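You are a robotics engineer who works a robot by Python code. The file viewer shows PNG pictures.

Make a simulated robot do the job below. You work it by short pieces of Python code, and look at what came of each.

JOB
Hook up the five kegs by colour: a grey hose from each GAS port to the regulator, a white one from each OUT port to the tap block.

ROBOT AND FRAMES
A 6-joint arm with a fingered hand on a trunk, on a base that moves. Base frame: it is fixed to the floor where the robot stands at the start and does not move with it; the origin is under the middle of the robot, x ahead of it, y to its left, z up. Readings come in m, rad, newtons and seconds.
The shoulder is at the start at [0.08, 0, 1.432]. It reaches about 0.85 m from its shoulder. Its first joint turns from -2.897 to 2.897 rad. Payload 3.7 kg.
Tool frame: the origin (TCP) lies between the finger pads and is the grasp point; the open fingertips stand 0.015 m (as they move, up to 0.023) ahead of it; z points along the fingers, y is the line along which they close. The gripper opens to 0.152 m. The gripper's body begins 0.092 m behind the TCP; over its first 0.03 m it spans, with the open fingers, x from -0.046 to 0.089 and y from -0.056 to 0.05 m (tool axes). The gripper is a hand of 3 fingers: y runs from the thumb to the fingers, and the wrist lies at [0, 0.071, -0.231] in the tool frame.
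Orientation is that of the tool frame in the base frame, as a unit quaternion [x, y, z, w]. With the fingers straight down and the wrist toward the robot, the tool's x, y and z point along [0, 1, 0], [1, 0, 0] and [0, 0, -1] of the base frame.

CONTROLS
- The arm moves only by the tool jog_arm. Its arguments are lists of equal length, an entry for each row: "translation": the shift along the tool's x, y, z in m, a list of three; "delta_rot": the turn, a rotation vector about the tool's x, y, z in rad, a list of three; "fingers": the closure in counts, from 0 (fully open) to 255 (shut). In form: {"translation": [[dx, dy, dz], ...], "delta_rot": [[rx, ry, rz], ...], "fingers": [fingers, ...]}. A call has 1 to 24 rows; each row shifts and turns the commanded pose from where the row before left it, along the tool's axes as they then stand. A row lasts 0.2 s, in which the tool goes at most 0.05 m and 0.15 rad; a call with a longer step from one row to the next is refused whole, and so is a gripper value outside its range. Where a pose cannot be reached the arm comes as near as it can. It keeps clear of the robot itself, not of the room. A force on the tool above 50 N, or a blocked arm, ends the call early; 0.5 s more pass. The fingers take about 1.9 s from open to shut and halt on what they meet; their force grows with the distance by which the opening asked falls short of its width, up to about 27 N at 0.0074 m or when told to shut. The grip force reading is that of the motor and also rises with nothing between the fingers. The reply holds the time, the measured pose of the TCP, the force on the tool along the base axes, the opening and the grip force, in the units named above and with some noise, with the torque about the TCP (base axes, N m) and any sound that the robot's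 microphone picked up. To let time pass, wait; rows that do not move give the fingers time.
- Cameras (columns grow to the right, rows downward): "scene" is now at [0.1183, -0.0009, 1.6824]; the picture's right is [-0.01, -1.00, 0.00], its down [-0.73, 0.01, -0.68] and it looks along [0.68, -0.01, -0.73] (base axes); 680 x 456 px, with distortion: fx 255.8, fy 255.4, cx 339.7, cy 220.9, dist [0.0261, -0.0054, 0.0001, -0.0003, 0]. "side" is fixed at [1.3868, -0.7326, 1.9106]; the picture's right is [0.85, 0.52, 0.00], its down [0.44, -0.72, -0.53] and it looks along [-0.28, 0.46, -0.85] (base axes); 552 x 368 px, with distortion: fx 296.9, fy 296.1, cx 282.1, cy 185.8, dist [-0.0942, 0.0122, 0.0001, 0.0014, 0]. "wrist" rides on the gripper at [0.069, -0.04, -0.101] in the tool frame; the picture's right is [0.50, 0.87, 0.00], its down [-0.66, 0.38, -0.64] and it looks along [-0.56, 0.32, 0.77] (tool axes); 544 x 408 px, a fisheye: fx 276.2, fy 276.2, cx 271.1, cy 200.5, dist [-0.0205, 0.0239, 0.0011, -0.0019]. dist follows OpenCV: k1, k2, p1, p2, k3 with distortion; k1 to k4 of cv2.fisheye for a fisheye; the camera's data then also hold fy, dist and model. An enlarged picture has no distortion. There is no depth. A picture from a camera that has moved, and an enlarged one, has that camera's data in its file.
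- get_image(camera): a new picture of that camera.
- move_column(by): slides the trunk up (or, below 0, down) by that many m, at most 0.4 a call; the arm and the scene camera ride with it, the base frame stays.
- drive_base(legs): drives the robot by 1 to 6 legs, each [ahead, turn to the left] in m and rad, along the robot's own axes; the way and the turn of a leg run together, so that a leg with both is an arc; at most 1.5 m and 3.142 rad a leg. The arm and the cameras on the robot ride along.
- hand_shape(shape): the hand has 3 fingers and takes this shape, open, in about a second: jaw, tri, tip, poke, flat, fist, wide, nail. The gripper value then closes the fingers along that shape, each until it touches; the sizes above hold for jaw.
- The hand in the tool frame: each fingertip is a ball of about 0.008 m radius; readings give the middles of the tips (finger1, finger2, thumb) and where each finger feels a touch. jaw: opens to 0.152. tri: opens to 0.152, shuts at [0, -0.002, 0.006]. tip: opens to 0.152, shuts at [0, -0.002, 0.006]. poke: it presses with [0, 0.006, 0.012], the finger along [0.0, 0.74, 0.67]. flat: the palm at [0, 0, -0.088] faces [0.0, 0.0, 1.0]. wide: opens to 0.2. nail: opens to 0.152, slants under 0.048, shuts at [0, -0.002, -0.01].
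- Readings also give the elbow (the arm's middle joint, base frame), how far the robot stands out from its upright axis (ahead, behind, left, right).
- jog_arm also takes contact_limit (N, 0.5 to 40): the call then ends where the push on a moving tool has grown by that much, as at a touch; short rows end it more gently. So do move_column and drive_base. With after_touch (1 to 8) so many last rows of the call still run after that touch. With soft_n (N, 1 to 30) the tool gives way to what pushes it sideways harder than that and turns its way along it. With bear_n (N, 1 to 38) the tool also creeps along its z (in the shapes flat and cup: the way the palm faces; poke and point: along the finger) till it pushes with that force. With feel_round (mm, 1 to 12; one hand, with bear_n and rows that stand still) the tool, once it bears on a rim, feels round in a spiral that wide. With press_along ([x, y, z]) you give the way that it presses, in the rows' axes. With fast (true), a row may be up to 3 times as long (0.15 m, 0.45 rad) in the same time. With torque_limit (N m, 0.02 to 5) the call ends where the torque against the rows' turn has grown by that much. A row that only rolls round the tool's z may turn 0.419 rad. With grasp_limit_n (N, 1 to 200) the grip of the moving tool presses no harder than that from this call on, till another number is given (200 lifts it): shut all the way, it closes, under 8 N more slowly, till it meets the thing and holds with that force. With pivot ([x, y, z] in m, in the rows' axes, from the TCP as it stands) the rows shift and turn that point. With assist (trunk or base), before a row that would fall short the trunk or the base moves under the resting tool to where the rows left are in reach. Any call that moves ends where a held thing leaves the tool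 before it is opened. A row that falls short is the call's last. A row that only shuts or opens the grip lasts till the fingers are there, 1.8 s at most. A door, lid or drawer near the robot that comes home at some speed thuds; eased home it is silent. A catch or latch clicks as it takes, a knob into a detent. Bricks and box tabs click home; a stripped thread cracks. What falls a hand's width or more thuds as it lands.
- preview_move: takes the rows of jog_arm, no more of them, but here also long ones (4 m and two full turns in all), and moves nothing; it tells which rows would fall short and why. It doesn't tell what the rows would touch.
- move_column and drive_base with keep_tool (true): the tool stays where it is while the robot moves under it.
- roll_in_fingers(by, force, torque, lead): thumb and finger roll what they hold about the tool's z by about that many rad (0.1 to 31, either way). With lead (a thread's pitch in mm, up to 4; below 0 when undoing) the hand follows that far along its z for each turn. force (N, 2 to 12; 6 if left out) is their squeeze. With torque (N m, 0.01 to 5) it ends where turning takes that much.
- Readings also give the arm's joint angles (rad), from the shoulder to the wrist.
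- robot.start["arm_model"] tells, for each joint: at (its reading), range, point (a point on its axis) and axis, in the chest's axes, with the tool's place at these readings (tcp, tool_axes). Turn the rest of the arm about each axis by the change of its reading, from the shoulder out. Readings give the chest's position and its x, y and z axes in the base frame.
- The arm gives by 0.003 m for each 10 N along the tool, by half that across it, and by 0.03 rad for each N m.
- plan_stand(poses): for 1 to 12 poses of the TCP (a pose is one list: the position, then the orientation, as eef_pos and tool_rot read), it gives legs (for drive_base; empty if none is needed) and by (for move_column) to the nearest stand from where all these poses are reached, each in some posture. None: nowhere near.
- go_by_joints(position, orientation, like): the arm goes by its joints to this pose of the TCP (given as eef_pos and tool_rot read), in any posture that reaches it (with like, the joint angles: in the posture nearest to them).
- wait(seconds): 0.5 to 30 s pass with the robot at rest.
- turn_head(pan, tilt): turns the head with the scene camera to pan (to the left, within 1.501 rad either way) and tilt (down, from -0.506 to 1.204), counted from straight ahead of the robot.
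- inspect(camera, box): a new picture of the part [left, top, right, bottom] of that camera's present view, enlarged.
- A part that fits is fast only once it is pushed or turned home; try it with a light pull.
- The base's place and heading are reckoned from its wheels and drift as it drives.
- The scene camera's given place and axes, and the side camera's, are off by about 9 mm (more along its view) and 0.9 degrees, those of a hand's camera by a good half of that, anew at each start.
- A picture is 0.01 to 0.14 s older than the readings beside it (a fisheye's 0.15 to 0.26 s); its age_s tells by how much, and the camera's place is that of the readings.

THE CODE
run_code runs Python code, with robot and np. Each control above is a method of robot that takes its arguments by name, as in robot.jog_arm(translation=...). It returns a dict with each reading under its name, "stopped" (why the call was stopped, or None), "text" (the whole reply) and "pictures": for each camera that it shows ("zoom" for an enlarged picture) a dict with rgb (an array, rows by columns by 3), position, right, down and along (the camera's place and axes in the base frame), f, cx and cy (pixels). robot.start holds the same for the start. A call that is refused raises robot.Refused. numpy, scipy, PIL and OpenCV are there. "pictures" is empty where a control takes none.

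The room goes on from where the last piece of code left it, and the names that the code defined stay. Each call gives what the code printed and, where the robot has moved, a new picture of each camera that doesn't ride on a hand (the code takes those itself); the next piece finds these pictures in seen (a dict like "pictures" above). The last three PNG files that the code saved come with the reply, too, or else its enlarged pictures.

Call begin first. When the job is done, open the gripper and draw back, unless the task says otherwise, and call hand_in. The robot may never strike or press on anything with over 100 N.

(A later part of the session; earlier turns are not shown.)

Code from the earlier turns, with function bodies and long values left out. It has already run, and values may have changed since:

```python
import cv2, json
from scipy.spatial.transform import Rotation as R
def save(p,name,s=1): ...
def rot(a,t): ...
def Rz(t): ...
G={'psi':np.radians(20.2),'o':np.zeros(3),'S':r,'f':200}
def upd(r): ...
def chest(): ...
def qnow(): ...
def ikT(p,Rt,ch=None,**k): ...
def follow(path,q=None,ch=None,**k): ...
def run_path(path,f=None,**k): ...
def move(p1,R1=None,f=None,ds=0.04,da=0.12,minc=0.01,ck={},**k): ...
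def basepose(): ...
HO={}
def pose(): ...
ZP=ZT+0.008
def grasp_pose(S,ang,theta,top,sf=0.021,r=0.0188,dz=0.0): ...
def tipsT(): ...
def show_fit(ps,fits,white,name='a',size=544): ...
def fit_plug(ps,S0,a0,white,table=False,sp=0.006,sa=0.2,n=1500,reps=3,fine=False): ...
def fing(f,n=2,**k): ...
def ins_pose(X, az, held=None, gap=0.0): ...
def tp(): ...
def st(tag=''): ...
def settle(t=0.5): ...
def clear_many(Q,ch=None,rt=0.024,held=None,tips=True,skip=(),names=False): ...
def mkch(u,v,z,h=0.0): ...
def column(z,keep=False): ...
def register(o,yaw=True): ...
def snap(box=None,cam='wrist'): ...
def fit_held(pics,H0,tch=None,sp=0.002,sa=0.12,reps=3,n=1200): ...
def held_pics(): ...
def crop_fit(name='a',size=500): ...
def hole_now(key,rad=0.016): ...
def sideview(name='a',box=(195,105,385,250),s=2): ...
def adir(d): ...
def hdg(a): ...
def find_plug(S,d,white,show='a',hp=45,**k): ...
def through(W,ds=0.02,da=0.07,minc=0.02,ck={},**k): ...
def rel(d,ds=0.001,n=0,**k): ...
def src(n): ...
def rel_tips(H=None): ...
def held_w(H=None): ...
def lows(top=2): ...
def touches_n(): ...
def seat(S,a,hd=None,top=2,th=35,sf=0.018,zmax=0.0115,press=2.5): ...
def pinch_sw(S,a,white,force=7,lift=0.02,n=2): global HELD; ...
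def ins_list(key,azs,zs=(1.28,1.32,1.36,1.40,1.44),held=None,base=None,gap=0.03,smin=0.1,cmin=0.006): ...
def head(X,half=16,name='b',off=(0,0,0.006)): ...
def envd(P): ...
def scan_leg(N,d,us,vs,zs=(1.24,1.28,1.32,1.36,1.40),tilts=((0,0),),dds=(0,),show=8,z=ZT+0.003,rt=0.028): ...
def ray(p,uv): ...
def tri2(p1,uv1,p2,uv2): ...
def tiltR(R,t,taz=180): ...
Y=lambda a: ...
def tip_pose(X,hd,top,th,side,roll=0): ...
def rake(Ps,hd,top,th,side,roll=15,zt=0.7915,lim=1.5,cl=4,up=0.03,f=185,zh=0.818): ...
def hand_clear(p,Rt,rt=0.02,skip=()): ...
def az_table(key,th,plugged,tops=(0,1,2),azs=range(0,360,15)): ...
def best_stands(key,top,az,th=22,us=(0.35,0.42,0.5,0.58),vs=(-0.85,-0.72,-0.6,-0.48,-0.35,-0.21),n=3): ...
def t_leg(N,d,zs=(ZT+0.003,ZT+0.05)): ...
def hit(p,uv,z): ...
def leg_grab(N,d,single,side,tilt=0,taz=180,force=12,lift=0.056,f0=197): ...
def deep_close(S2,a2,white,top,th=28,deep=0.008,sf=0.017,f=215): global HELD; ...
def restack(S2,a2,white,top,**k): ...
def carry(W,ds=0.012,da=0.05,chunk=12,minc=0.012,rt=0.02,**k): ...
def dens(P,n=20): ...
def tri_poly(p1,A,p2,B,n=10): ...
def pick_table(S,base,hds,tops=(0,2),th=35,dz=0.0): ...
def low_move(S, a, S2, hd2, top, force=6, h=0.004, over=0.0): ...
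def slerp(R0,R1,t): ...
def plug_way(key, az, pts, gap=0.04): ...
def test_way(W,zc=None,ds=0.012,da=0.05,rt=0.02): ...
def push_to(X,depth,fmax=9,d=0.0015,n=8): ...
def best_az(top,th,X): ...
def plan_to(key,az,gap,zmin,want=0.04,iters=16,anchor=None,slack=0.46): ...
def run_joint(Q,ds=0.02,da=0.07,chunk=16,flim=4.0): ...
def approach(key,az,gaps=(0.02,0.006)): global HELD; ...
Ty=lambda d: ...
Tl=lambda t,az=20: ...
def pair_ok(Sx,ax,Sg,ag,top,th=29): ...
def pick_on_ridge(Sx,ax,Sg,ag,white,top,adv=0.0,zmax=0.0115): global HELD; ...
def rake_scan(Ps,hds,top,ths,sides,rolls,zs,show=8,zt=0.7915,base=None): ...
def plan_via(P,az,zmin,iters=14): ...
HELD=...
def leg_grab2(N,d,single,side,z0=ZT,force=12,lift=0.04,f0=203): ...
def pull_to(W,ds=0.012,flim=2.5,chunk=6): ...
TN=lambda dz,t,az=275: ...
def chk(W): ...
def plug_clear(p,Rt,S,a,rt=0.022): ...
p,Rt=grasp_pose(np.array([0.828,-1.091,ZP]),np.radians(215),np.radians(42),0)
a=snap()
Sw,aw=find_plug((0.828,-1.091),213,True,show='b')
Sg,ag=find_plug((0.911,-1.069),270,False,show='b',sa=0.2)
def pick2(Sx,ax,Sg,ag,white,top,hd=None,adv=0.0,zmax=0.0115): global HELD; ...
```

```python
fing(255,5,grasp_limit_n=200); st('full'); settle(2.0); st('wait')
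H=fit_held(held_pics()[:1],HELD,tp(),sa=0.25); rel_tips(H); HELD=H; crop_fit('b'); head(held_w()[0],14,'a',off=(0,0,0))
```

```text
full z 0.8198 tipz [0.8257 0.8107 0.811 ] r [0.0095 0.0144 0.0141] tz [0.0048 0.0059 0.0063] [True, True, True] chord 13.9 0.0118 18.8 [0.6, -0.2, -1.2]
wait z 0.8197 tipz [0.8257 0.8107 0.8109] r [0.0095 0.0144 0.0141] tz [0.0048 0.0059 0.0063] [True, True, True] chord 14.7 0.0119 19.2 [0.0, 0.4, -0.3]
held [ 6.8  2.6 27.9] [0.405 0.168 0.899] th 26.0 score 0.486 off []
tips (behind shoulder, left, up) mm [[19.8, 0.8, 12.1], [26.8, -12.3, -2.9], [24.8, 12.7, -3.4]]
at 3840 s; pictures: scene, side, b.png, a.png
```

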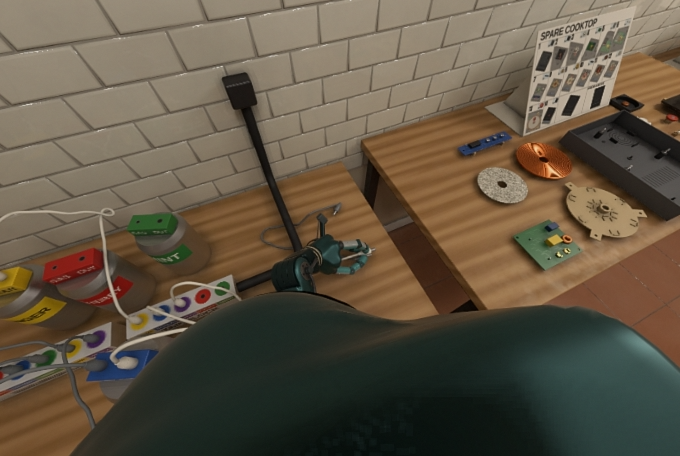

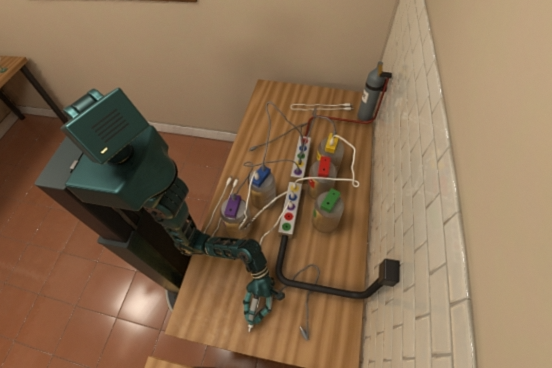

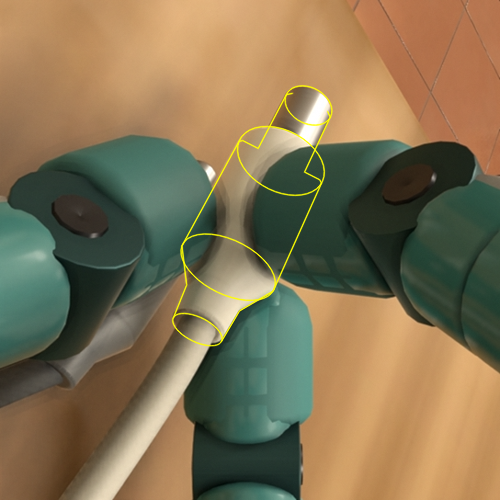

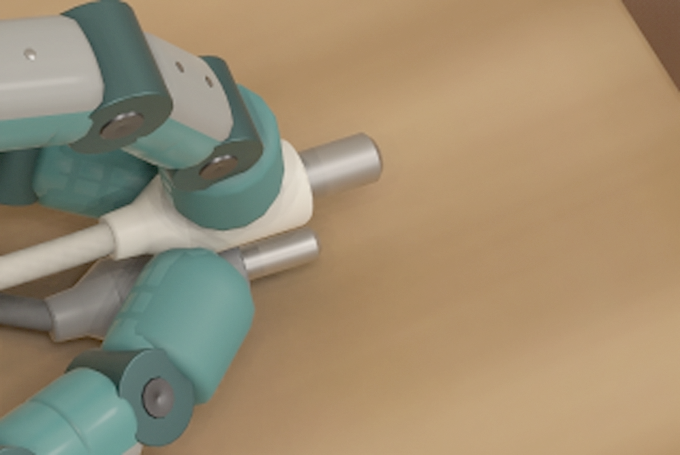

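```python
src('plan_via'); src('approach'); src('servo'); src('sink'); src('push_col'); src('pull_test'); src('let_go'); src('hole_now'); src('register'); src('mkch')
for b in (0.30,0.34,0.38):
    print('base',b); ins_list('Po',[260,270,280,290,300],zs=(1.44,1.48),held=HELD,base=(b,-0.84),smin=0.03,cmin=0.0)
p0,R0=pose(); p1,R1=ins_pose(HO['Po'],np.radians(285),gap=0.04)
for S,t in (((0.88,-1.02,0.87),0.3),((0.85,-0.98,0.92),0.6),((0.83,-0.92,0.98),0.8)):
    Rk=slerp(R0,R1,t); pk=np.array(S)-Rk@HELD['S']; print(S,t)
    for u,z in ((0.57,1.22),(0.57,1.36),(0.50,1.36),(0.57,1.48),(0.45,1.48),(0.34,1.48)):
        ch=mkch(u,-0.84,z); Q=[q for q in ikT(pk,Rk,ch) if q[4]<0]; print('  ',u,z,[q.round(2) for q in Q],clear_many(np.array(Q),ch,held=HELD,names=True) if Q else '')
```

```text
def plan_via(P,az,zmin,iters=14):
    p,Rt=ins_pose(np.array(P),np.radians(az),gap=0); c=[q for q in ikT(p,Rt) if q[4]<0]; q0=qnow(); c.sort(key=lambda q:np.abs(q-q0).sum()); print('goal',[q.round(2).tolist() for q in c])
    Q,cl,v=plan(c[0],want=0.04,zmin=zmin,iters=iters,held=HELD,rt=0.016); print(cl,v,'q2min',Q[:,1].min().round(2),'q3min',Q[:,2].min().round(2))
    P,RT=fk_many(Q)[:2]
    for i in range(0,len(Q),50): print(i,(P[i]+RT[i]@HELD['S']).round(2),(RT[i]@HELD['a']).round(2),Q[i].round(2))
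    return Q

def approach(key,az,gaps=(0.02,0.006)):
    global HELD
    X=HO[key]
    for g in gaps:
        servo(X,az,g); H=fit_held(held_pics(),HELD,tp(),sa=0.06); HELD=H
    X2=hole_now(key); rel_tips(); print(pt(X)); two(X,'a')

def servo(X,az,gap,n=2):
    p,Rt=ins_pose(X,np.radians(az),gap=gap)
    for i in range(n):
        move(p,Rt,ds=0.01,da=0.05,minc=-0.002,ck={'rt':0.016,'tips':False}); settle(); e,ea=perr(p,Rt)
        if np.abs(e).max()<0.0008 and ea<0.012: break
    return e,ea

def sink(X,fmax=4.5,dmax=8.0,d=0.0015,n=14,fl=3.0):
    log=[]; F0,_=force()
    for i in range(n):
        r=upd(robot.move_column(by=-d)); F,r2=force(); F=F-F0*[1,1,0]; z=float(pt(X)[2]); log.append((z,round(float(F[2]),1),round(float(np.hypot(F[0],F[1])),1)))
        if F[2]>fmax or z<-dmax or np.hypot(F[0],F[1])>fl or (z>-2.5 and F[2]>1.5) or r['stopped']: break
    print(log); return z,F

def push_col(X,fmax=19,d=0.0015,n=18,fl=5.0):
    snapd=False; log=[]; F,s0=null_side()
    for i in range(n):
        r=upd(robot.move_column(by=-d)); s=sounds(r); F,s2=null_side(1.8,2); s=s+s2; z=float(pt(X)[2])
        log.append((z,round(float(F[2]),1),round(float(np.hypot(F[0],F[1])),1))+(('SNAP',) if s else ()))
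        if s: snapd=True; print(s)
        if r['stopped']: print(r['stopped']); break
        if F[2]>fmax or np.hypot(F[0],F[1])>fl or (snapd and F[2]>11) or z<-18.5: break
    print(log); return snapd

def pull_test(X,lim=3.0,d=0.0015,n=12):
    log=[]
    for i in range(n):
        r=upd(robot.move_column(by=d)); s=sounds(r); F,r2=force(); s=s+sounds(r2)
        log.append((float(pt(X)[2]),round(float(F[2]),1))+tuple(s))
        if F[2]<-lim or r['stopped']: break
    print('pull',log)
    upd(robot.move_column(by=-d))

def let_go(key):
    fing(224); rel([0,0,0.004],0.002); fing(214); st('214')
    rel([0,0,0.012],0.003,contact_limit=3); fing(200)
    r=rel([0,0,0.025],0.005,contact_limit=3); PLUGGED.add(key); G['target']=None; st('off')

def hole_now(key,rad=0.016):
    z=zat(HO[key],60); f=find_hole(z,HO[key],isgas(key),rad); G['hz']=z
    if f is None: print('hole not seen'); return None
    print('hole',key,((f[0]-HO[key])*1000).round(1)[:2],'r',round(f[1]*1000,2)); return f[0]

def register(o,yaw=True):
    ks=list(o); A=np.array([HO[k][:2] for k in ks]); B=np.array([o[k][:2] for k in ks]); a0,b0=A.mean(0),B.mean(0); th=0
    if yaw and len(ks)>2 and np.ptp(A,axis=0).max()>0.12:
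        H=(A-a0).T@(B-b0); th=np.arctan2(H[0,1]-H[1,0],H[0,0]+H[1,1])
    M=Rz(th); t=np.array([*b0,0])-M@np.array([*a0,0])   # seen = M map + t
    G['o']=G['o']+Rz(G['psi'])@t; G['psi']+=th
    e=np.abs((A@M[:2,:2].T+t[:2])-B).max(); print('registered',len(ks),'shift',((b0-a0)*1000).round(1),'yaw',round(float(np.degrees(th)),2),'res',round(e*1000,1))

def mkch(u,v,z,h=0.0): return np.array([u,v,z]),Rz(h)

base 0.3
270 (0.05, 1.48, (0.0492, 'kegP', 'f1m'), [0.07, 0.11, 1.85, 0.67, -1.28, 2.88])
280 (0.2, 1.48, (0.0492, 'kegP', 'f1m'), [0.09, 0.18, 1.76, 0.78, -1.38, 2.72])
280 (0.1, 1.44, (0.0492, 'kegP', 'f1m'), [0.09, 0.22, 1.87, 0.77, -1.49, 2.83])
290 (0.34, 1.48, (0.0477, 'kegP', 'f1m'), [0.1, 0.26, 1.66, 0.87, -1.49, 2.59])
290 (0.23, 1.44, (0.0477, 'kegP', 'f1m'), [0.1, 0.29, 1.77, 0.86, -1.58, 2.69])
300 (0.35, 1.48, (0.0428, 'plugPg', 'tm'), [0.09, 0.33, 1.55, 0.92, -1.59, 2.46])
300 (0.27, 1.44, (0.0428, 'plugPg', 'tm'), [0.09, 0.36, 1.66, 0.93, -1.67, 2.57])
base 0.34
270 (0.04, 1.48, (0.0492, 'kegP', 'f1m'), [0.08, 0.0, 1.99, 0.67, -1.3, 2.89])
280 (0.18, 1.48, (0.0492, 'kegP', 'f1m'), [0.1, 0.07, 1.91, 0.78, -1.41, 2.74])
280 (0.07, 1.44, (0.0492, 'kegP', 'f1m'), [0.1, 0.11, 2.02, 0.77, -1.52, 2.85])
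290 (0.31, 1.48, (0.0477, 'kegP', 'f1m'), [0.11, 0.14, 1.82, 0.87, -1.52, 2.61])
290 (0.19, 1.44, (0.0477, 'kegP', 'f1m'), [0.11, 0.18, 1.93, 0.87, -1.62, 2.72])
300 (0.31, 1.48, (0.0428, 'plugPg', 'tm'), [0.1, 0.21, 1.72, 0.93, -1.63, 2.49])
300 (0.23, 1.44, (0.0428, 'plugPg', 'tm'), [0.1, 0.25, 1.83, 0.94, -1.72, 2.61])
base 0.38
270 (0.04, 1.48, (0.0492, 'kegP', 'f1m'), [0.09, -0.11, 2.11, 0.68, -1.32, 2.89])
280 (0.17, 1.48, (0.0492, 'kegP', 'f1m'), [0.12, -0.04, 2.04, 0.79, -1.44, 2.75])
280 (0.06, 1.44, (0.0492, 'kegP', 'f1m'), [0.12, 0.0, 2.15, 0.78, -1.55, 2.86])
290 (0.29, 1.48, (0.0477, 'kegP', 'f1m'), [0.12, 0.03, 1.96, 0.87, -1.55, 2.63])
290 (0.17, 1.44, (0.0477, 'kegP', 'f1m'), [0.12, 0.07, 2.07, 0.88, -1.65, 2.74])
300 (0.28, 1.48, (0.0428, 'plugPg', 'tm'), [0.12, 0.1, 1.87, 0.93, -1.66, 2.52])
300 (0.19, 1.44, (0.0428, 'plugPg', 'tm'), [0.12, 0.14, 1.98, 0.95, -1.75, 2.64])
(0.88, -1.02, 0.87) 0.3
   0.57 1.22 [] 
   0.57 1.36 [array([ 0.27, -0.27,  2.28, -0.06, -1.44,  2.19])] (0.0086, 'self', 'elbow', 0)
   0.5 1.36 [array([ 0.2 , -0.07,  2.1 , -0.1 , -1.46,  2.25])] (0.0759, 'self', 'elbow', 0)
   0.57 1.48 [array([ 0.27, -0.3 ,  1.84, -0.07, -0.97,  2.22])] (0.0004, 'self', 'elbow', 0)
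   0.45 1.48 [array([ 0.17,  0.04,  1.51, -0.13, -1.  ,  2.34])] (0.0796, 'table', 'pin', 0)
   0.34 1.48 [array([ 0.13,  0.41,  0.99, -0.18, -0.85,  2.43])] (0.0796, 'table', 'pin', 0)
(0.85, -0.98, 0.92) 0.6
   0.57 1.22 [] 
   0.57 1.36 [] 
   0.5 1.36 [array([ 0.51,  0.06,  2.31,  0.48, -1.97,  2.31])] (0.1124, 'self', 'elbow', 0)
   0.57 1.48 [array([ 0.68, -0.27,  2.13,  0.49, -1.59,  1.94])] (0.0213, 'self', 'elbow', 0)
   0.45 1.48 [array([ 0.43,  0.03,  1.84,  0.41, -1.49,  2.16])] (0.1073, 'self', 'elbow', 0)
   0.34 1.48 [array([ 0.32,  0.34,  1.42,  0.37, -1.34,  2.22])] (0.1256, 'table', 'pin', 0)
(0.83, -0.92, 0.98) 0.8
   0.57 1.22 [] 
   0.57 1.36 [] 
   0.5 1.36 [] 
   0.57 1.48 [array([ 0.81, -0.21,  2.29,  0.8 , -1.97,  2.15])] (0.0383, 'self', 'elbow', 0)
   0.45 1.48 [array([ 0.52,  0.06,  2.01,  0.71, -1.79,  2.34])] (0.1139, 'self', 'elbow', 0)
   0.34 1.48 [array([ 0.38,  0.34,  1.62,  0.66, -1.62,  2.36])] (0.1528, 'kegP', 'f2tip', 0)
at 3840 s; pictures: none, as the robot has not moved
```

```python
def slide(u=None,z=None,run=True):
    c,C=chest(); b=basepose(); p,Rt=pose(); q=qnow(); worst=(9,); fw=C[:,0]
    c1=c+(fw*(u-b[0]) if u is not None else 0); c1=np.array([c1[0],c1[1],z if z is not None else c[2]]); mid=np.array([c[0],c[1],c1[2]])
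    for A,B in ((c,mid),(mid,c1)):
        for t in np.linspace(0,1,8):
            ch=(A+(B-A)*t,C); qs,wv=follow([(p,Rt)],q=q,ch=ch,rt=0.02,tips=False)
            if qs is None: raise Exception('slide bad %s'%(wv,))
            q=qs[0]; worst=min(worst,wv)
    print('slide',worst,q.round(2))
    if worst[0]<0.003: raise Exception('slide close')
    if not run: return
    if z is not None: column(z,keep=True)
    if u is not None:
        r=upd(robot.drive_base(legs=[[float(u-b[0]),0.0]],keep_tool=True))
        if r['stopped']: print('STOPPED',r['stopped'])
    settle(); st('slid'); print(basepose().round(3),chest()[0].round(3),(pose()[0]-p).round(4))
G['R0']=pose()[1]; G['R1']=ins_pose(HO['Po'],np.radians(292),gap=0.04)[1]
def wp(S,t):
    Rk=slerp(G['R0'],G['R1'],t); return (np.array(S)-Rk@HELD['S'],Rk)
S0=held_w()[0]
carry([wp(S0+[0,0.005,0.035],0.0)]) and slide(u=0.47,z=1.36)
carry([wp((0.88,-1.02,0.88),0.3)]) and slide(z=1.48)
sideview('a',(150,170,340,350),1.3)
```

```text
3 (0.0314, 'table', 'f2tip', 0) ([[0.12, -0.16, 2.29, -0.55, -1.45, 2.17], [0.11, -0.15, 2.33, -0.55, -1.49, 2.15]], 'q2min', np.float64(-0.18))
!! 0 z 0.8538 tipz [0.8561 0.847  0.846 ] r [0.0042 0.0099 0.0117] tz [0.0028 0.0047 0.005 ] [False, False, True] chord None 0.0092 5.4 [0.0, 0.6, 0.0]
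10 ('limit', 5, array([ 0.21, -0.04,  2.57, -0.27, -1.9 ,  2.06])) None
Traceback (most recent call last):
  File "code512", line 22, in <module>
    carry([wp((0.88,-1.02,0.88),0.3)]) and slide(z=1.48)
    ~~~~~^^^^^^^^^^^^^^^^^^^^^^^^^^^^^
  File "code350", line 5, in carry
    if qs is None or wv[0]<minc or min(q[1] for q in qs)<min(-0.32,qnow()[1]-0.005): raise Exception('carry path bad')
                                                                                     ^^^^^^^^^^^^^^^^^^^^^^^^^^^^^^^^^
Exception: carry path bad
at 3841 s; pictures: scene, side
```

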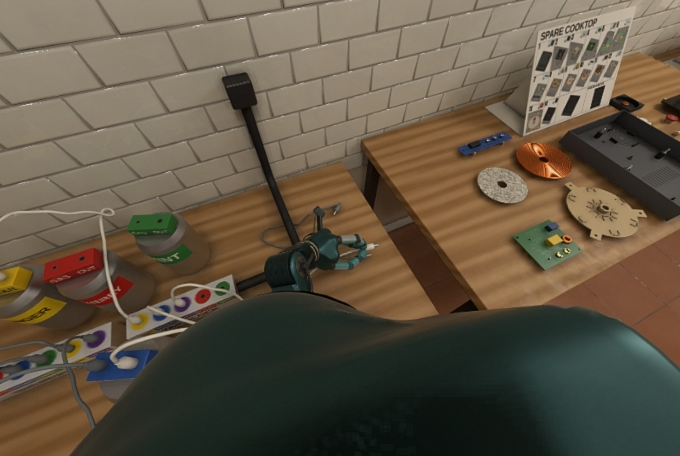

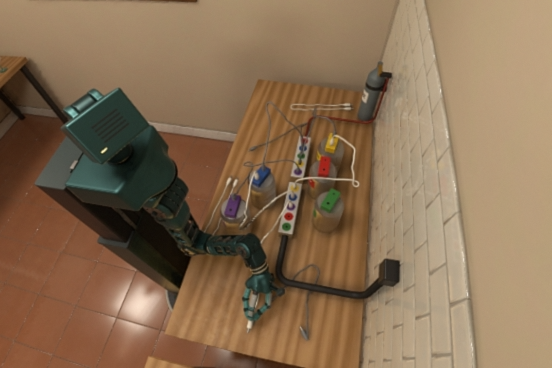

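```python
save(snap([165,65,405,305]),'a'); head(held_w()[0],18,'b',off=(0,0,0)); st()
```

```text
z 0.8538 tipz [0.8561 0.847  0.846 ] r [0.0042 0.0099 0.0117] tz [0.0028 0.0047 0.005 ] [False, False, True] chord None 0.0092 5.4 [0.0, 0.6, 0.0]
at 3841 s; pictures: a.png, b.png
```

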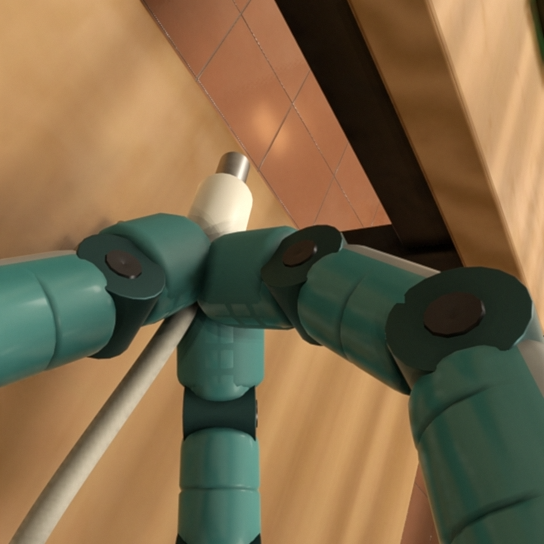

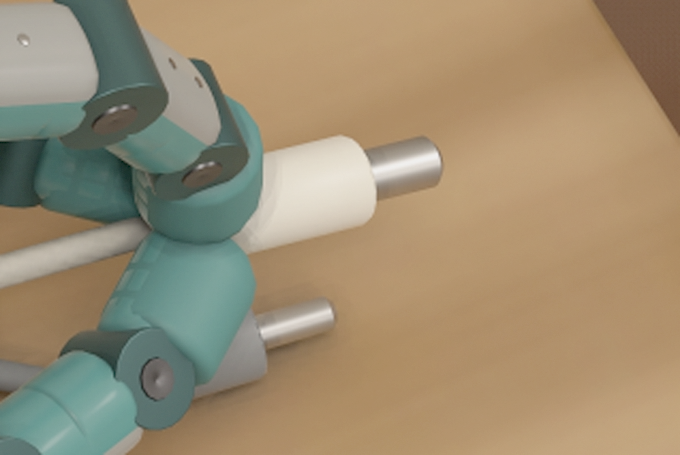

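```python
H0=dict(HELD); H0['S']=HELD['S']+HELD['a']*0.012
H=fit_held(held_pics()[:1],H0,tp(),sa=0.25); rel_tips(H); HELD=H; crop_fit('b'); print(held_w())
p0,R0=pose(); S,a=held_w(); a2=adir(250); ax=np.cross(a,a2); R1=rot(ax/np.linalg.norm(ax),np.arcsin(np.linalg.norm(ax)))@R0
print('th',np.degrees(np.arcsin(-R1[2,2])))
S2=np.array([0.842,-1.085,ZP+0.003]); p1=S2-R1@HELD['S']; print(p1,(np.array(G['S']['fingertips'])@R1.T+p1).round(4))
```

```text
held [ 2.5 -0.4 43.1] [-0.102  0.158  0.982] th 10.8 score 0.358 off []
tips (behind shoulder, left, up) mm [[39.3, -9.0, 1.9], [35.7, -17.1, -7.4], [38.9, 1.0, -8.5]]
(array([ 0.91137342, -1.08450802,  0.83458381]), array([-0.27577008, -0.82996202, -0.48488546]))
th 0.6731053669350561
[ 0.84708503 -1.04216604  0.79025333] [[ 0.8472 -1.0451  0.7944]
 [ 0.8374 -1.0453  0.786 ]
 [ 0.8554 -1.0485  0.7829]]
at 3841 s; pictures: b.png
```

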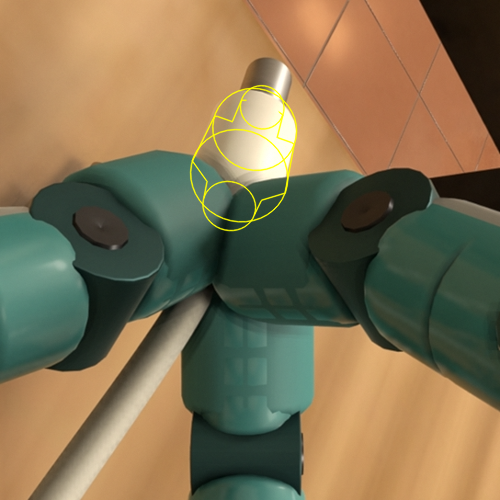

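```python
p0,R0=pose(); R1=Rz(np.radians(250-hdg(R0[:,2])%360))@R0; T0=tipsT()[lows(0)].mean(0); Tt=R0.T@(T0-p0)
def at(T): return (np.array(T)-R1@Tt,R1)
through([at((0.852,-1.052,0.838)),at((0.852,-1.052,0.812)),at((0.854,-1.046,0.795))],ds=0.008,minc=-1,ck={'tips':False},contact_limit=3); st('down'); a=snap([165,65,405,305])
fing(205,3); rel([0,0,0.02],0.005); fing(110,2); 
p,Rt=grasp_pose(np.array([0.845,-1.08,ZP]),np.radians(245),np.radians(42),0); move(p+[0.015,-0.005,0.06],Rt,ck={'rt':0.05},minc=-0.02); settle()
save(np.hstack([cv2.resize(a['rgb'],(408,408)),snap()['rgb']]),'a',1.2)
```

```text
down z 0.8034 tipz [0.8027 0.7945 0.7971] r [0.003  0.0089 0.0089] tz [0.0068 0.0089 0.0058] [False, False, False] chord None 0.0 5.2 [-0.5, 0.2, 0.6]
at 3852 s; pictures: scene, side, a.png
```

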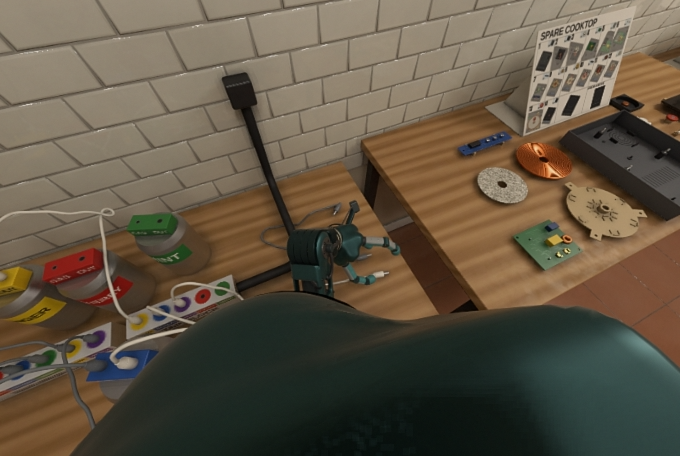

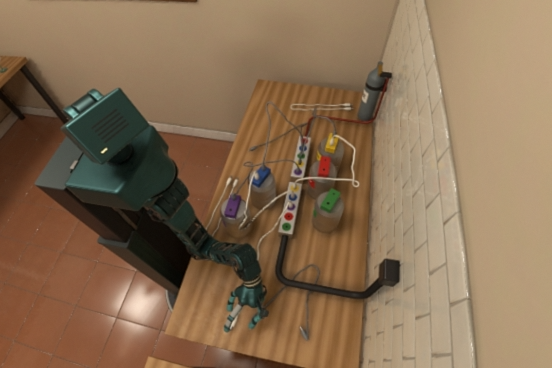

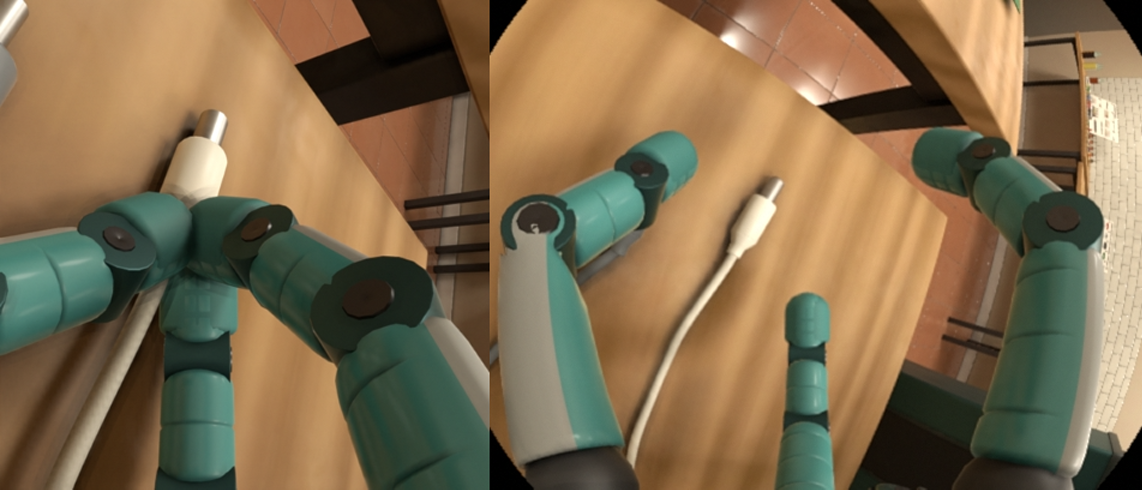

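```python
rel([0.025,-0.012,0.0],0.01); settle(); w=snap(); save(w,'a',1.2)
Sw,aw=find_plug((0.842,-1.087),250,True,show='b',sp=0.008); Sg,ag=find_plug(Sg,hdg(ag),False,show='c')
print(plug_clear(*grasp_pose(Sw,np.radians(hdg(aw)),np.radians(35),0),Sg,ag))
```

```text
plug [ 0.8465 -1.0867  0.7888] -103.3 0.783
plug [ 0.9117 -1.0703  0.7884] -97.6 0.721
(0.0043, 'tm', np.int64(4))
at 3853 s; pictures: scene, side, a.png, b.png, c.png
```

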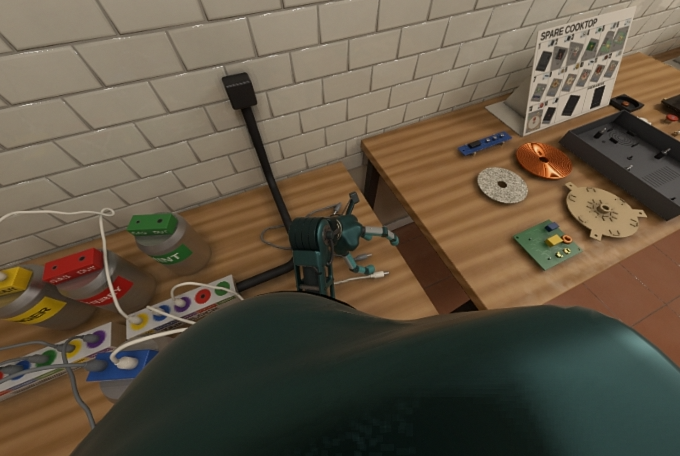

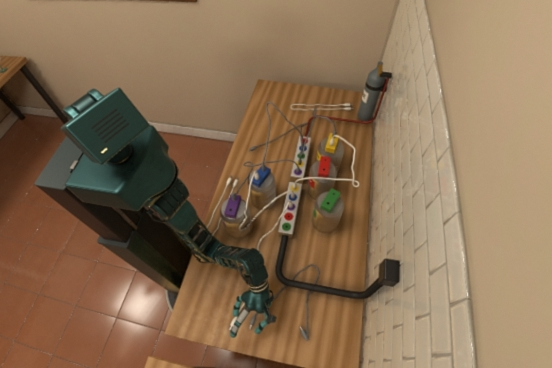

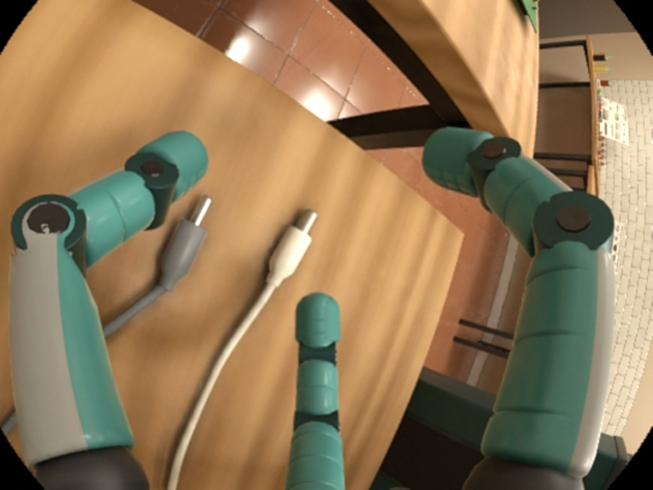

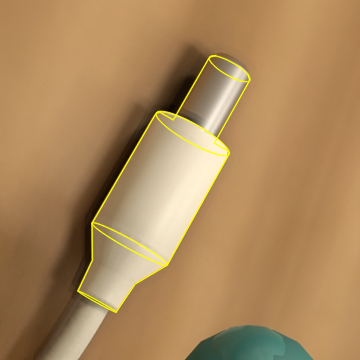

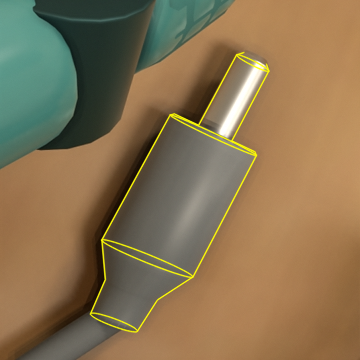

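```python
def to_ridge(S2,a2,white,top,th=29,deep=0.008,sf=0.019,f=215):
    global HELD
    p,Rt=pose(); S,a=held_w(); ax=np.cross(a,a2); ang=np.arcsin(np.linalg.norm(ax)); R1=(rot(ax/np.linalg.norm(ax),ang) if ang>1e-3 else np.eye(3))@Rt
    p1=np.array([S2[0],S2[1],ZP+0.0156+0.0005])-R1@HELD['S']
    through([(p1+[0,0,0.007],R1),(p1,R1),(p1,R1)],ds=0.008,minc=-1); st('over twin'); G['pic_over']=snap([185,105,385,305])
    fing(f,2)
    p,Rt=grasp_pose(S2,np.arctan2(a2[1],a2[0]),np.radians(th),top,sf=sf)
    p0,R0=pose(); T0=tipsT()[lows(top)].mean(0); z1=ZP+0.0156-deep
    C=np.array([*(S2-a2*sf)[:2],z1]); C=np.array([*T0[:2],z1])+a2*np.clip((C-T0)@a2,-0.004,0.004)
    Tt=R0.T@(T0-p0); path=[]
    for t in np.linspace(0,1,6)[1:]:
        Rk=R.from_rotvec(R.from_matrix(Rt@R0.T).as_rotvec()*t).as_matrix()@R0; path.append((T0+(C-T0)*t-Rk@Tt,Rk))
    run_path(path+[path[-1]]*2,contact_limit=3); st('low')
    return look_ridge(S2+[0,0,0.0156],a2,white,top)
def look_ridge(S,a,white,top):
    z=snap([185,105,385,305]); G['pic_low']=z; best=None
    for d in (0.0,0.006):
        r=fit_plug([z],np.array(S)+a*d,a,white,sp=0.003,sa=0.12)
        if best is None or r[2]>best[2]: best=r
    S,a,s_=best; T=tipsT(); print('on ridge',S.round(4),round(hdg(a),1),'pitch',round(float(np.degrees(np.arcsin(a[2]))),1),s_,'lower tips behind',round(float((S-T[lows(top)].mean(0))@a)*1000,1))
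    show_fit([z],[(S,a)],white,'a',size=420); return S,a
def close_ridge(S,a,white,top,sf=0.019,maxadv=0.01):
    global HELD
    ah=a*[1,1,0]/np.linalg.norm(a[:2]); d=np.clip((S-tipsT()[lows(top)].mean(0))@a-sf,-maxadv,maxadv)
    if abs(d)>0.001: rel(ah*d,0.002,n=1)
    fing(255,4,grasp_limit_n=10); st('10 N')
    pp,RR=pose(); HELD={'S':RR.T@(S+[0,0,0.001]-pp),'a':RR.T@a,'white':white}
    rel([0,0,0.012],0.003); st('up')
    H=fit_held(held_pics()[:1],HELD,tp(),sa=0.25); rel_tips(H); HELD=H; crop_fit('b')
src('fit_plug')
if seat(Sw,aw,top=0):
    pinch_sw(Sw,aw,True,force=6,lift=0.021,n=1)
    if touches_n()>=2: Sx,ax=to_ridge(Sg,ag,True,0)
```

```text
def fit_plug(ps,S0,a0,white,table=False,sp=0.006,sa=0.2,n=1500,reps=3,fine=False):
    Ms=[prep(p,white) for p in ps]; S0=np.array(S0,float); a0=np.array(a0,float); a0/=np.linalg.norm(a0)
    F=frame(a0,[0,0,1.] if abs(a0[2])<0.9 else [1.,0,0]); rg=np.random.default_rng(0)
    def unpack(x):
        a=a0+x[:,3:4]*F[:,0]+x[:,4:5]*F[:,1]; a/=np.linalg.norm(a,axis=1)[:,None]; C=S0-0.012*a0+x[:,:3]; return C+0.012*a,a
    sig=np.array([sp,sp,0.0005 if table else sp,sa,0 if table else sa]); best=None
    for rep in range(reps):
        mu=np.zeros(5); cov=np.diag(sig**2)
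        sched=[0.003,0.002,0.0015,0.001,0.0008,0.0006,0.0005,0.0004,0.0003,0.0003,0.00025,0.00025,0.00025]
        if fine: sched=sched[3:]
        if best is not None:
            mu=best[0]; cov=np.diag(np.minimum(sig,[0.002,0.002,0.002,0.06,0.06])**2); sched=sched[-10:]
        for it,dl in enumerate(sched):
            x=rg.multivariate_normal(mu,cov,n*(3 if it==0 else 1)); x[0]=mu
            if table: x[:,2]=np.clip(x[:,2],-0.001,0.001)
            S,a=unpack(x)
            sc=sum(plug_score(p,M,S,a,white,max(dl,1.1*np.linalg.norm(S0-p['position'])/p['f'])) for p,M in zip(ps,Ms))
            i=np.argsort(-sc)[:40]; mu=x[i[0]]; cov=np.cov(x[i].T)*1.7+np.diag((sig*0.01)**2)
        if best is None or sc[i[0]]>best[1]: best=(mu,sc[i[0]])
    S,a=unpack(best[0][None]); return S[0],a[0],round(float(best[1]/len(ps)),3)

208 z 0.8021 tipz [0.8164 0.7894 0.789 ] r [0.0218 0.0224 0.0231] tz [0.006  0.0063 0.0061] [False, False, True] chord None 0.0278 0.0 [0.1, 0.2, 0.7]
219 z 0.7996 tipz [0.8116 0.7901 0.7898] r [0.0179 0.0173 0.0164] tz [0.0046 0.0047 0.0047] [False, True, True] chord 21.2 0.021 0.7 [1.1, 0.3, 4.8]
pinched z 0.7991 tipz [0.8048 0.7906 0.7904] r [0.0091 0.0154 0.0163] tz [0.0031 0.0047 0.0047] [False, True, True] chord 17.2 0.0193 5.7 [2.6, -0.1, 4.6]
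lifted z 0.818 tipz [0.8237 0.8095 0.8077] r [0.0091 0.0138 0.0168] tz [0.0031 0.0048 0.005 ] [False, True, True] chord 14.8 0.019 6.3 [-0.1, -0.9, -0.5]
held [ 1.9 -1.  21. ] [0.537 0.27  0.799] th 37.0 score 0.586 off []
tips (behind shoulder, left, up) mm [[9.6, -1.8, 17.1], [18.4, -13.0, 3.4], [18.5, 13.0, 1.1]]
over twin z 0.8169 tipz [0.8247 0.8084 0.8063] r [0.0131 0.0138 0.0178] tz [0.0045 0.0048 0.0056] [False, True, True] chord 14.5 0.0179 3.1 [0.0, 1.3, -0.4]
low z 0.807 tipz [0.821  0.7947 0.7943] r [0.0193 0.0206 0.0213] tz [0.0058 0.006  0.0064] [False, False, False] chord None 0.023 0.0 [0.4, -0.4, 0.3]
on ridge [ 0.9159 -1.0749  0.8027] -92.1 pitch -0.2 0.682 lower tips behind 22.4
at 3873 s; pictures: scene, side, a.png
```

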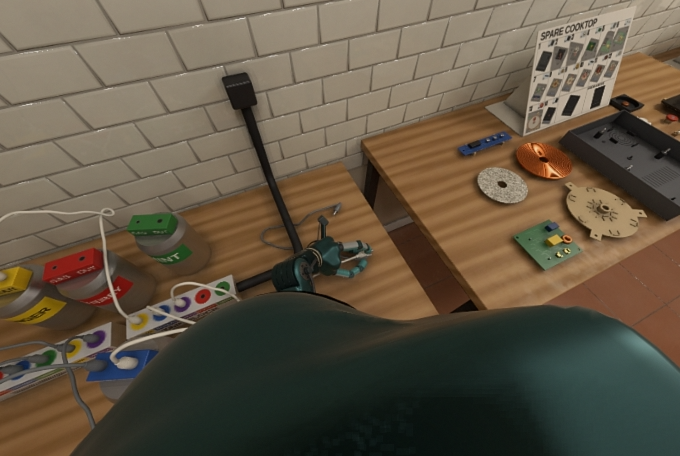

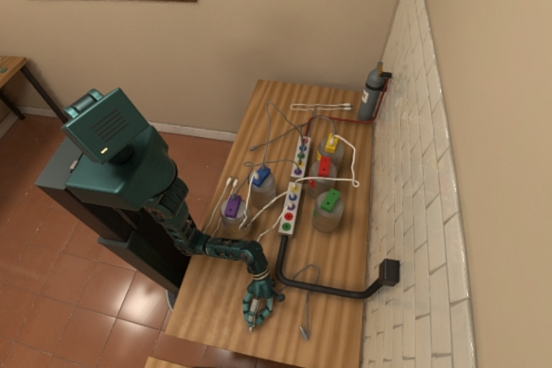

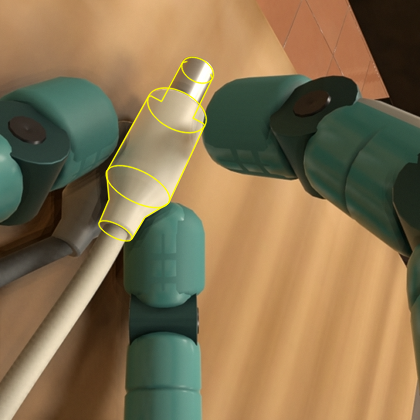

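```python
close_ridge(Sx,ax,True,0,sf=0.018)
if touches_n()>=2:
    fing(255,5,grasp_limit_n=200); st('full'); settle(2.0); st('wait')
    H=fit_held(held_pics()[:1],HELD,tp(),sa=0.2); rel_tips(H); HELD=H; crop_fit('a')
```

```text
10 N z 0.8084 tipz [0.8165 0.7983 0.7986] r [0.0126 0.0146 0.015 ] tz [0.0061 0.0056 0.0061] [True, True, True] chord 15.5 0.0118 6.6 [0.3, -0.3, 0.8]
up z 0.8197 tipz [0.828  0.8096 0.81  ] r [0.0124 0.0146 0.015 ] tz [0.0052 0.0056 0.0061] [True, True, True] chord 15.2 0.0122 6.8 [-0.3, -0.6, -0.4]
held [ 4.2  0.9 19.1] [0.414 0.158 0.896] th 26.3 score 0.489 off []
tips (behind shoulder, left, up) mm [[8.9, -0.0, 13.6], [18.6, -12.1, -5.0], [16.1, 12.5, -5.3]]
full z 0.8195 tipz [0.8273 0.8109 0.8111] r [0.0119 0.014  0.0141] tz [0.0054 0.0057 0.0053] [True, True, True] chord 14.3 0.0122 22.4 [0.2, -0.3, -1.1]
wait z 0.8195 tipz [0.8273 0.8109 0.8111] r [0.0119 0.014  0.0141] tz [0.0054 0.0057 0.0053] [True, True, True] chord 15.2 0.0122 22.2 [0.1, -0.9, -0.5]
held [ 3.2  0.7 19.7] [0.368 0.124 0.922] th 22.8 score 0.496 off []
tips (behind shoulder, left, up) mm [[10.0, -0.3, 13.5], [17.7, -12.1, -3.4], [16.1, 12.6, -4.0]]
at 3880 s; pictures: scene, side, b.png, a.png
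```

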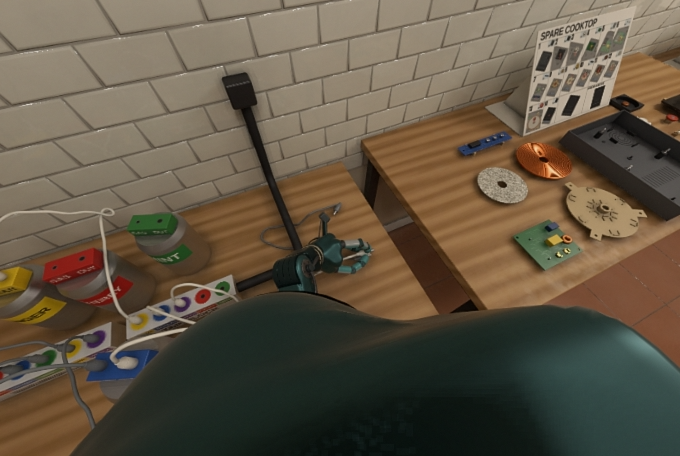

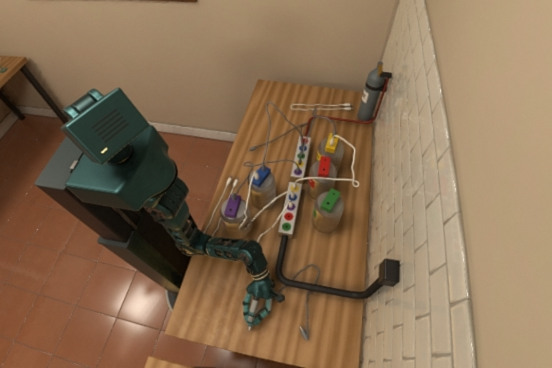

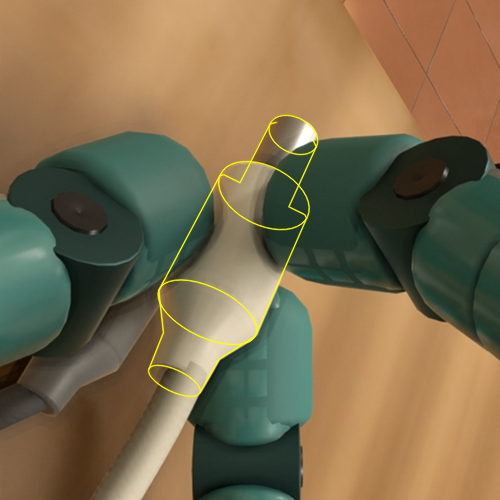

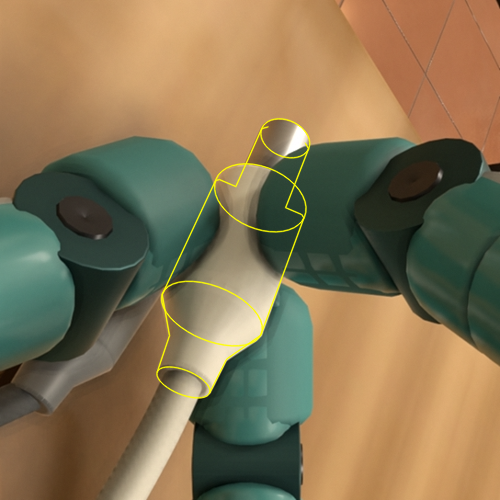

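```python
G['R0']=pose()[1]; G['R1']=ins_pose(HO['Po'],np.radians(290),gap=0.04)[1]
S0=held_w()[0]
if carry([wp(S0+[0,0.005,0.035],0.0)]):
    slide(u=0.47,z=1.36)
    if carry([wp((0.88,-1.02,0.88),0.3)]): slide(z=1.48)
sideview('a',(150,170,340,350),1.3)
```

```text
3 (0.0312, 'table', 'ttip', 0) ([[0.14, -0.15, 2.28, -0.55, -1.46, 2.17], [0.13, -0.13, 2.31, -0.55, -1.5, 2.15]], 'q2min', np.float64(-0.16))
carried z 0.8548 tipz [0.8625 0.8462 0.8463] r [0.0119 0.014  0.0141] tz [0.0054 0.0057 0.0053] [True, True, True] chord 14.8 0.012 21.8 [-0.8, 0.0, -0.9]
slide (0.0342, 'kegP', 'elbow', 0) [ 0.09  0.08  1.53 -0.68 -1.05  2.53]
slid z 0.8545 tipz [0.8618 0.8459 0.8469] r [0.0115 0.014  0.0139] tz [0.0058 0.0057 0.0048] [True, True, True] chord 14.3 0.0128 23.0 [-0.8, -0.3, 0.2]
[ 0.477 -0.84   0.021] [ 0.473 -0.842  1.36 ] [-0.0005 -0.0018 -0.0003]
9 (0.0587, 'table', 'ttip', 0) ([[0.14, 0.03, 1.84, -0.35, -1.28, 2.33], [0.21, 0.02, 2.01, -0.13, -1.48, 2.26]], 'q2min', np.float64(0.02))
carried z 0.8944 tipz [0.8964 0.8867 0.8861] r [0.0115 0.014  0.0139] tz [0.0058 0.0057 0.0048] [True, True, True] chord 14.6 0.0125 21.6 [-0.2, 0.3, -0.7]
slide (0.0905, 'kegP', 'elbow', 0) [ 0.21 -0.02  1.59 -0.15 -1.03  2.33]
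slid z 0.8942 tipz [0.8963 0.8875 0.8845] r [0.0115 0.0138 0.0136] tz [0.0058 0.0046 0.006 ] [True, True, True] chord 14.3 0.012 21.8 [-0.5, -0.3, 0.9]
[ 0.477 -0.841  0.021] [ 0.473 -0.841  1.48 ] [ 0.0002  0.     -0.0002]
at 3894 s; pictures: scene, side, a.png
```

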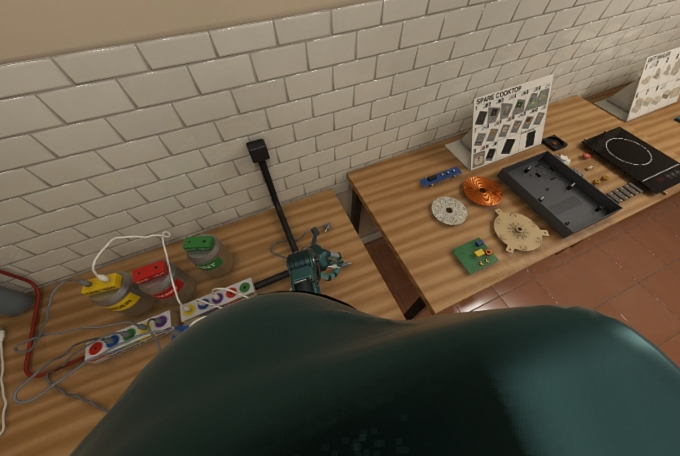

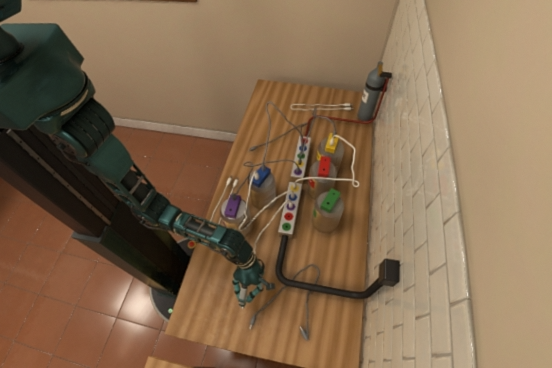

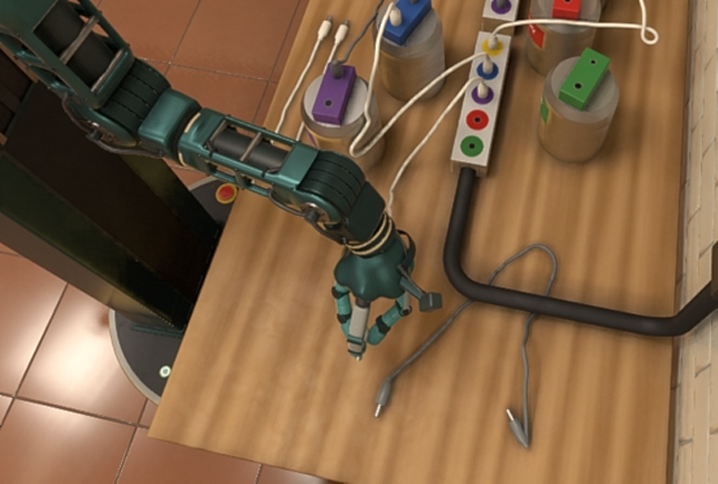

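```python
if carry([wp((0.85,-0.98,0.93),0.6)]):
    slide(u=0.33)
    W=[wp((0.81,-0.90,1.0),0.85),wp((0.78,-0.80,1.035),1.0),ins_pose(HO['Po'],np.radians(290),gap=0.04)]
    G['target']='Po'
    if test_way(W): carry(W)
save(snap(),'a',1.3); sideview('b',(170,150,320,270),1.3)
```

```text
9 (0.1002, 'table', 'ttip', 0) ([[0.35, -0.03, 1.81, 0.17, -1.3, 2.17], [0.47, -0.02, 1.91, 0.38, -1.52, 2.13]], 'q2min', np.float64(-0.03))
carried z 0.9496 tipz [0.946  0.9451 0.9412] r [0.0115 0.0138 0.0136] tz [0.0058 0.0046 0.006 ] [True, True, True] chord 14.8 0.0121 21.7 [0.2, -0.1, -0.8]
slide (0.1735, 'black', 'tm', 0) [ 0.31  0.39  1.36  0.33 -1.33  2.23]
slid z 0.9499 tipz [0.9463 0.9435 0.9415] r [0.0115 0.0134 0.0136] tz [0.0058 0.0065 0.006 ] [True, True, True] chord 14.6 0.0121 21.9 [0.4, 0.0, 0.2]
[ 0.328 -0.844  0.021] [ 0.327 -0.844  1.479] [ 0.     -0.0007  0.0003]
25 (0.0358, 'plugPg', 'pin', 24) min [ 0.08  0.19  1.4   0.36 -1.7   2.24] max [ 0.37  0.38  1.91  0.85 -1.38  2.77] end [ 0.08  0.19  1.91  0.76 -1.57  2.77]
25 (0.0415, 'plugPg', 'ttip', 24) ([[0.34, 0.3, 1.74, 0.73, -1.69, 2.5], [0.08, 0.19, 1.91, 0.76, -1.57, 2.77]], 'q2min', np.float64(0.19))
carried z 1.0498 tipz [1.0407 1.049  1.0455] r [0.0105 0.0142 0.014 ] tz [0.0055 0.0048 0.0066] [True, True, True] chord 14.9 0.012 18.6 [0.7, -0.3, 0.0]
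at 3908 s; pictures: scene, side, a.png, b.png
```

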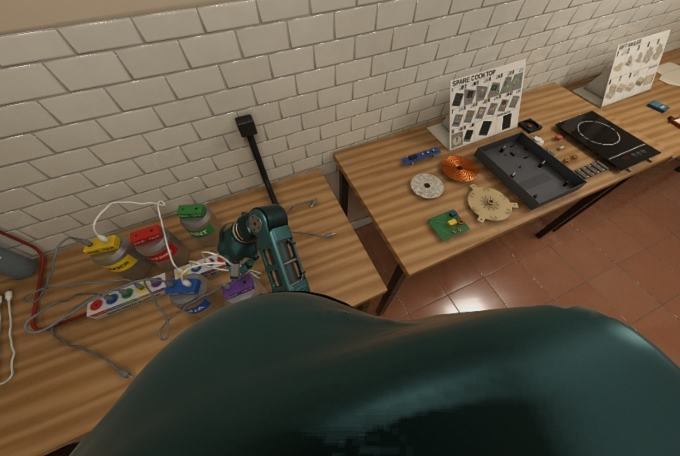

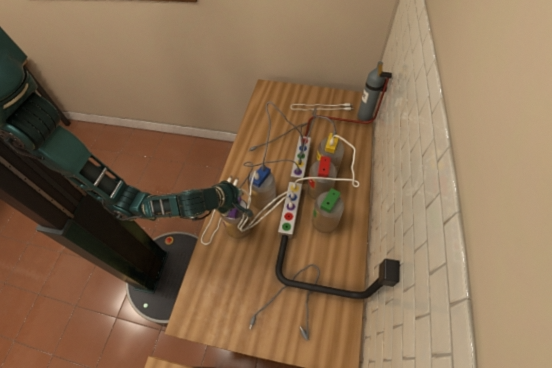

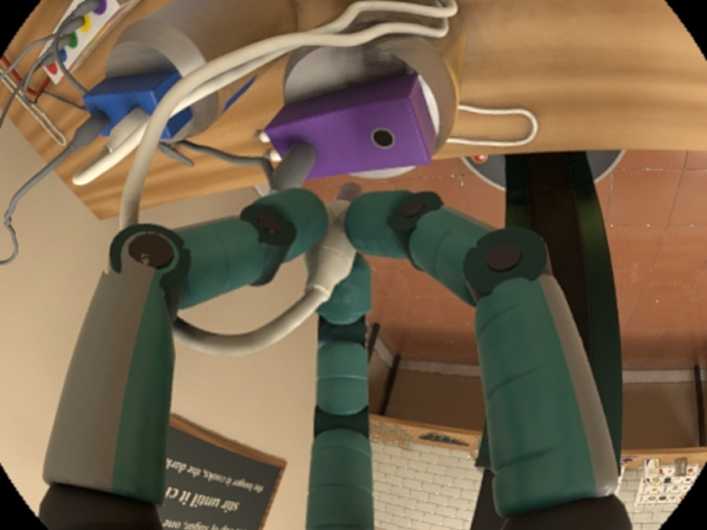

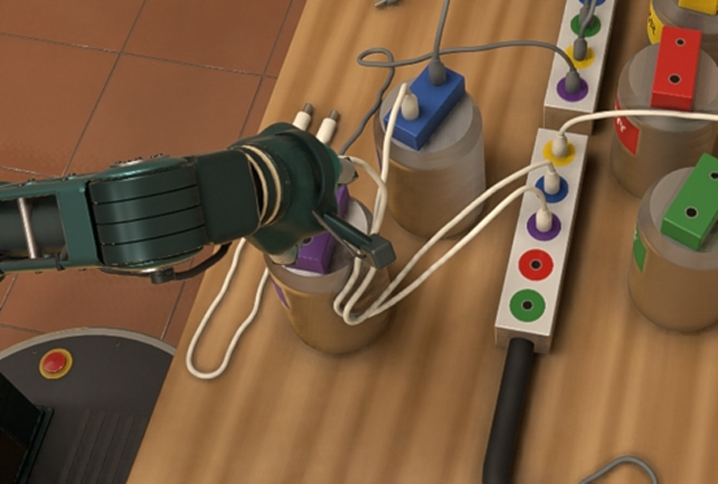

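```python
X=hole_now('Po')
if X is not None:
    register({'Po':X},yaw=False); H=fit_held(held_pics(),HELD,tp(),sa=0.12); HELD=H; rel_tips(H)
    approach('Po',290); crop_fit('b'); head(HO['Po'],12,'c')
```

```text
hole Po [-4.1  1. ] r 5.1
registered 1 shift [-4.1  1. ] yaw 0.0 res 0.0
held [ 2.3 -0.6 19.5] [0.281 0.08  0.956] th 17.0 score 0.421 off [ 0.4 -0.1]
tips (behind shoulder, left, up) mm [[10.9, -0.4, 12.5], [17.5, -12.9, -3.9], [14.0, 11.4, -4.8]]
held [ 2.6 -0.9 18.9] [0.275 0.091 0.957] th 16.8 score 0.401 off [ 0.1 -1.7]
held [ 2.4 -0.7 19.4] [0.286 0.092 0.954] th 17.5 score 0.419 off [-0.3 -0.7]
hole Po [ 0.5 -1. ] r 4.9
tips (behind shoulder, left, up) mm [[10.8, -0.6, 12.5], [17.4, -13.1, -3.9], [14.1, 11.2, -4.7]]
[-0.8  0.5  6.1]
at 3911 s; pictures: scene, side, a.png, b.png, c.png
```

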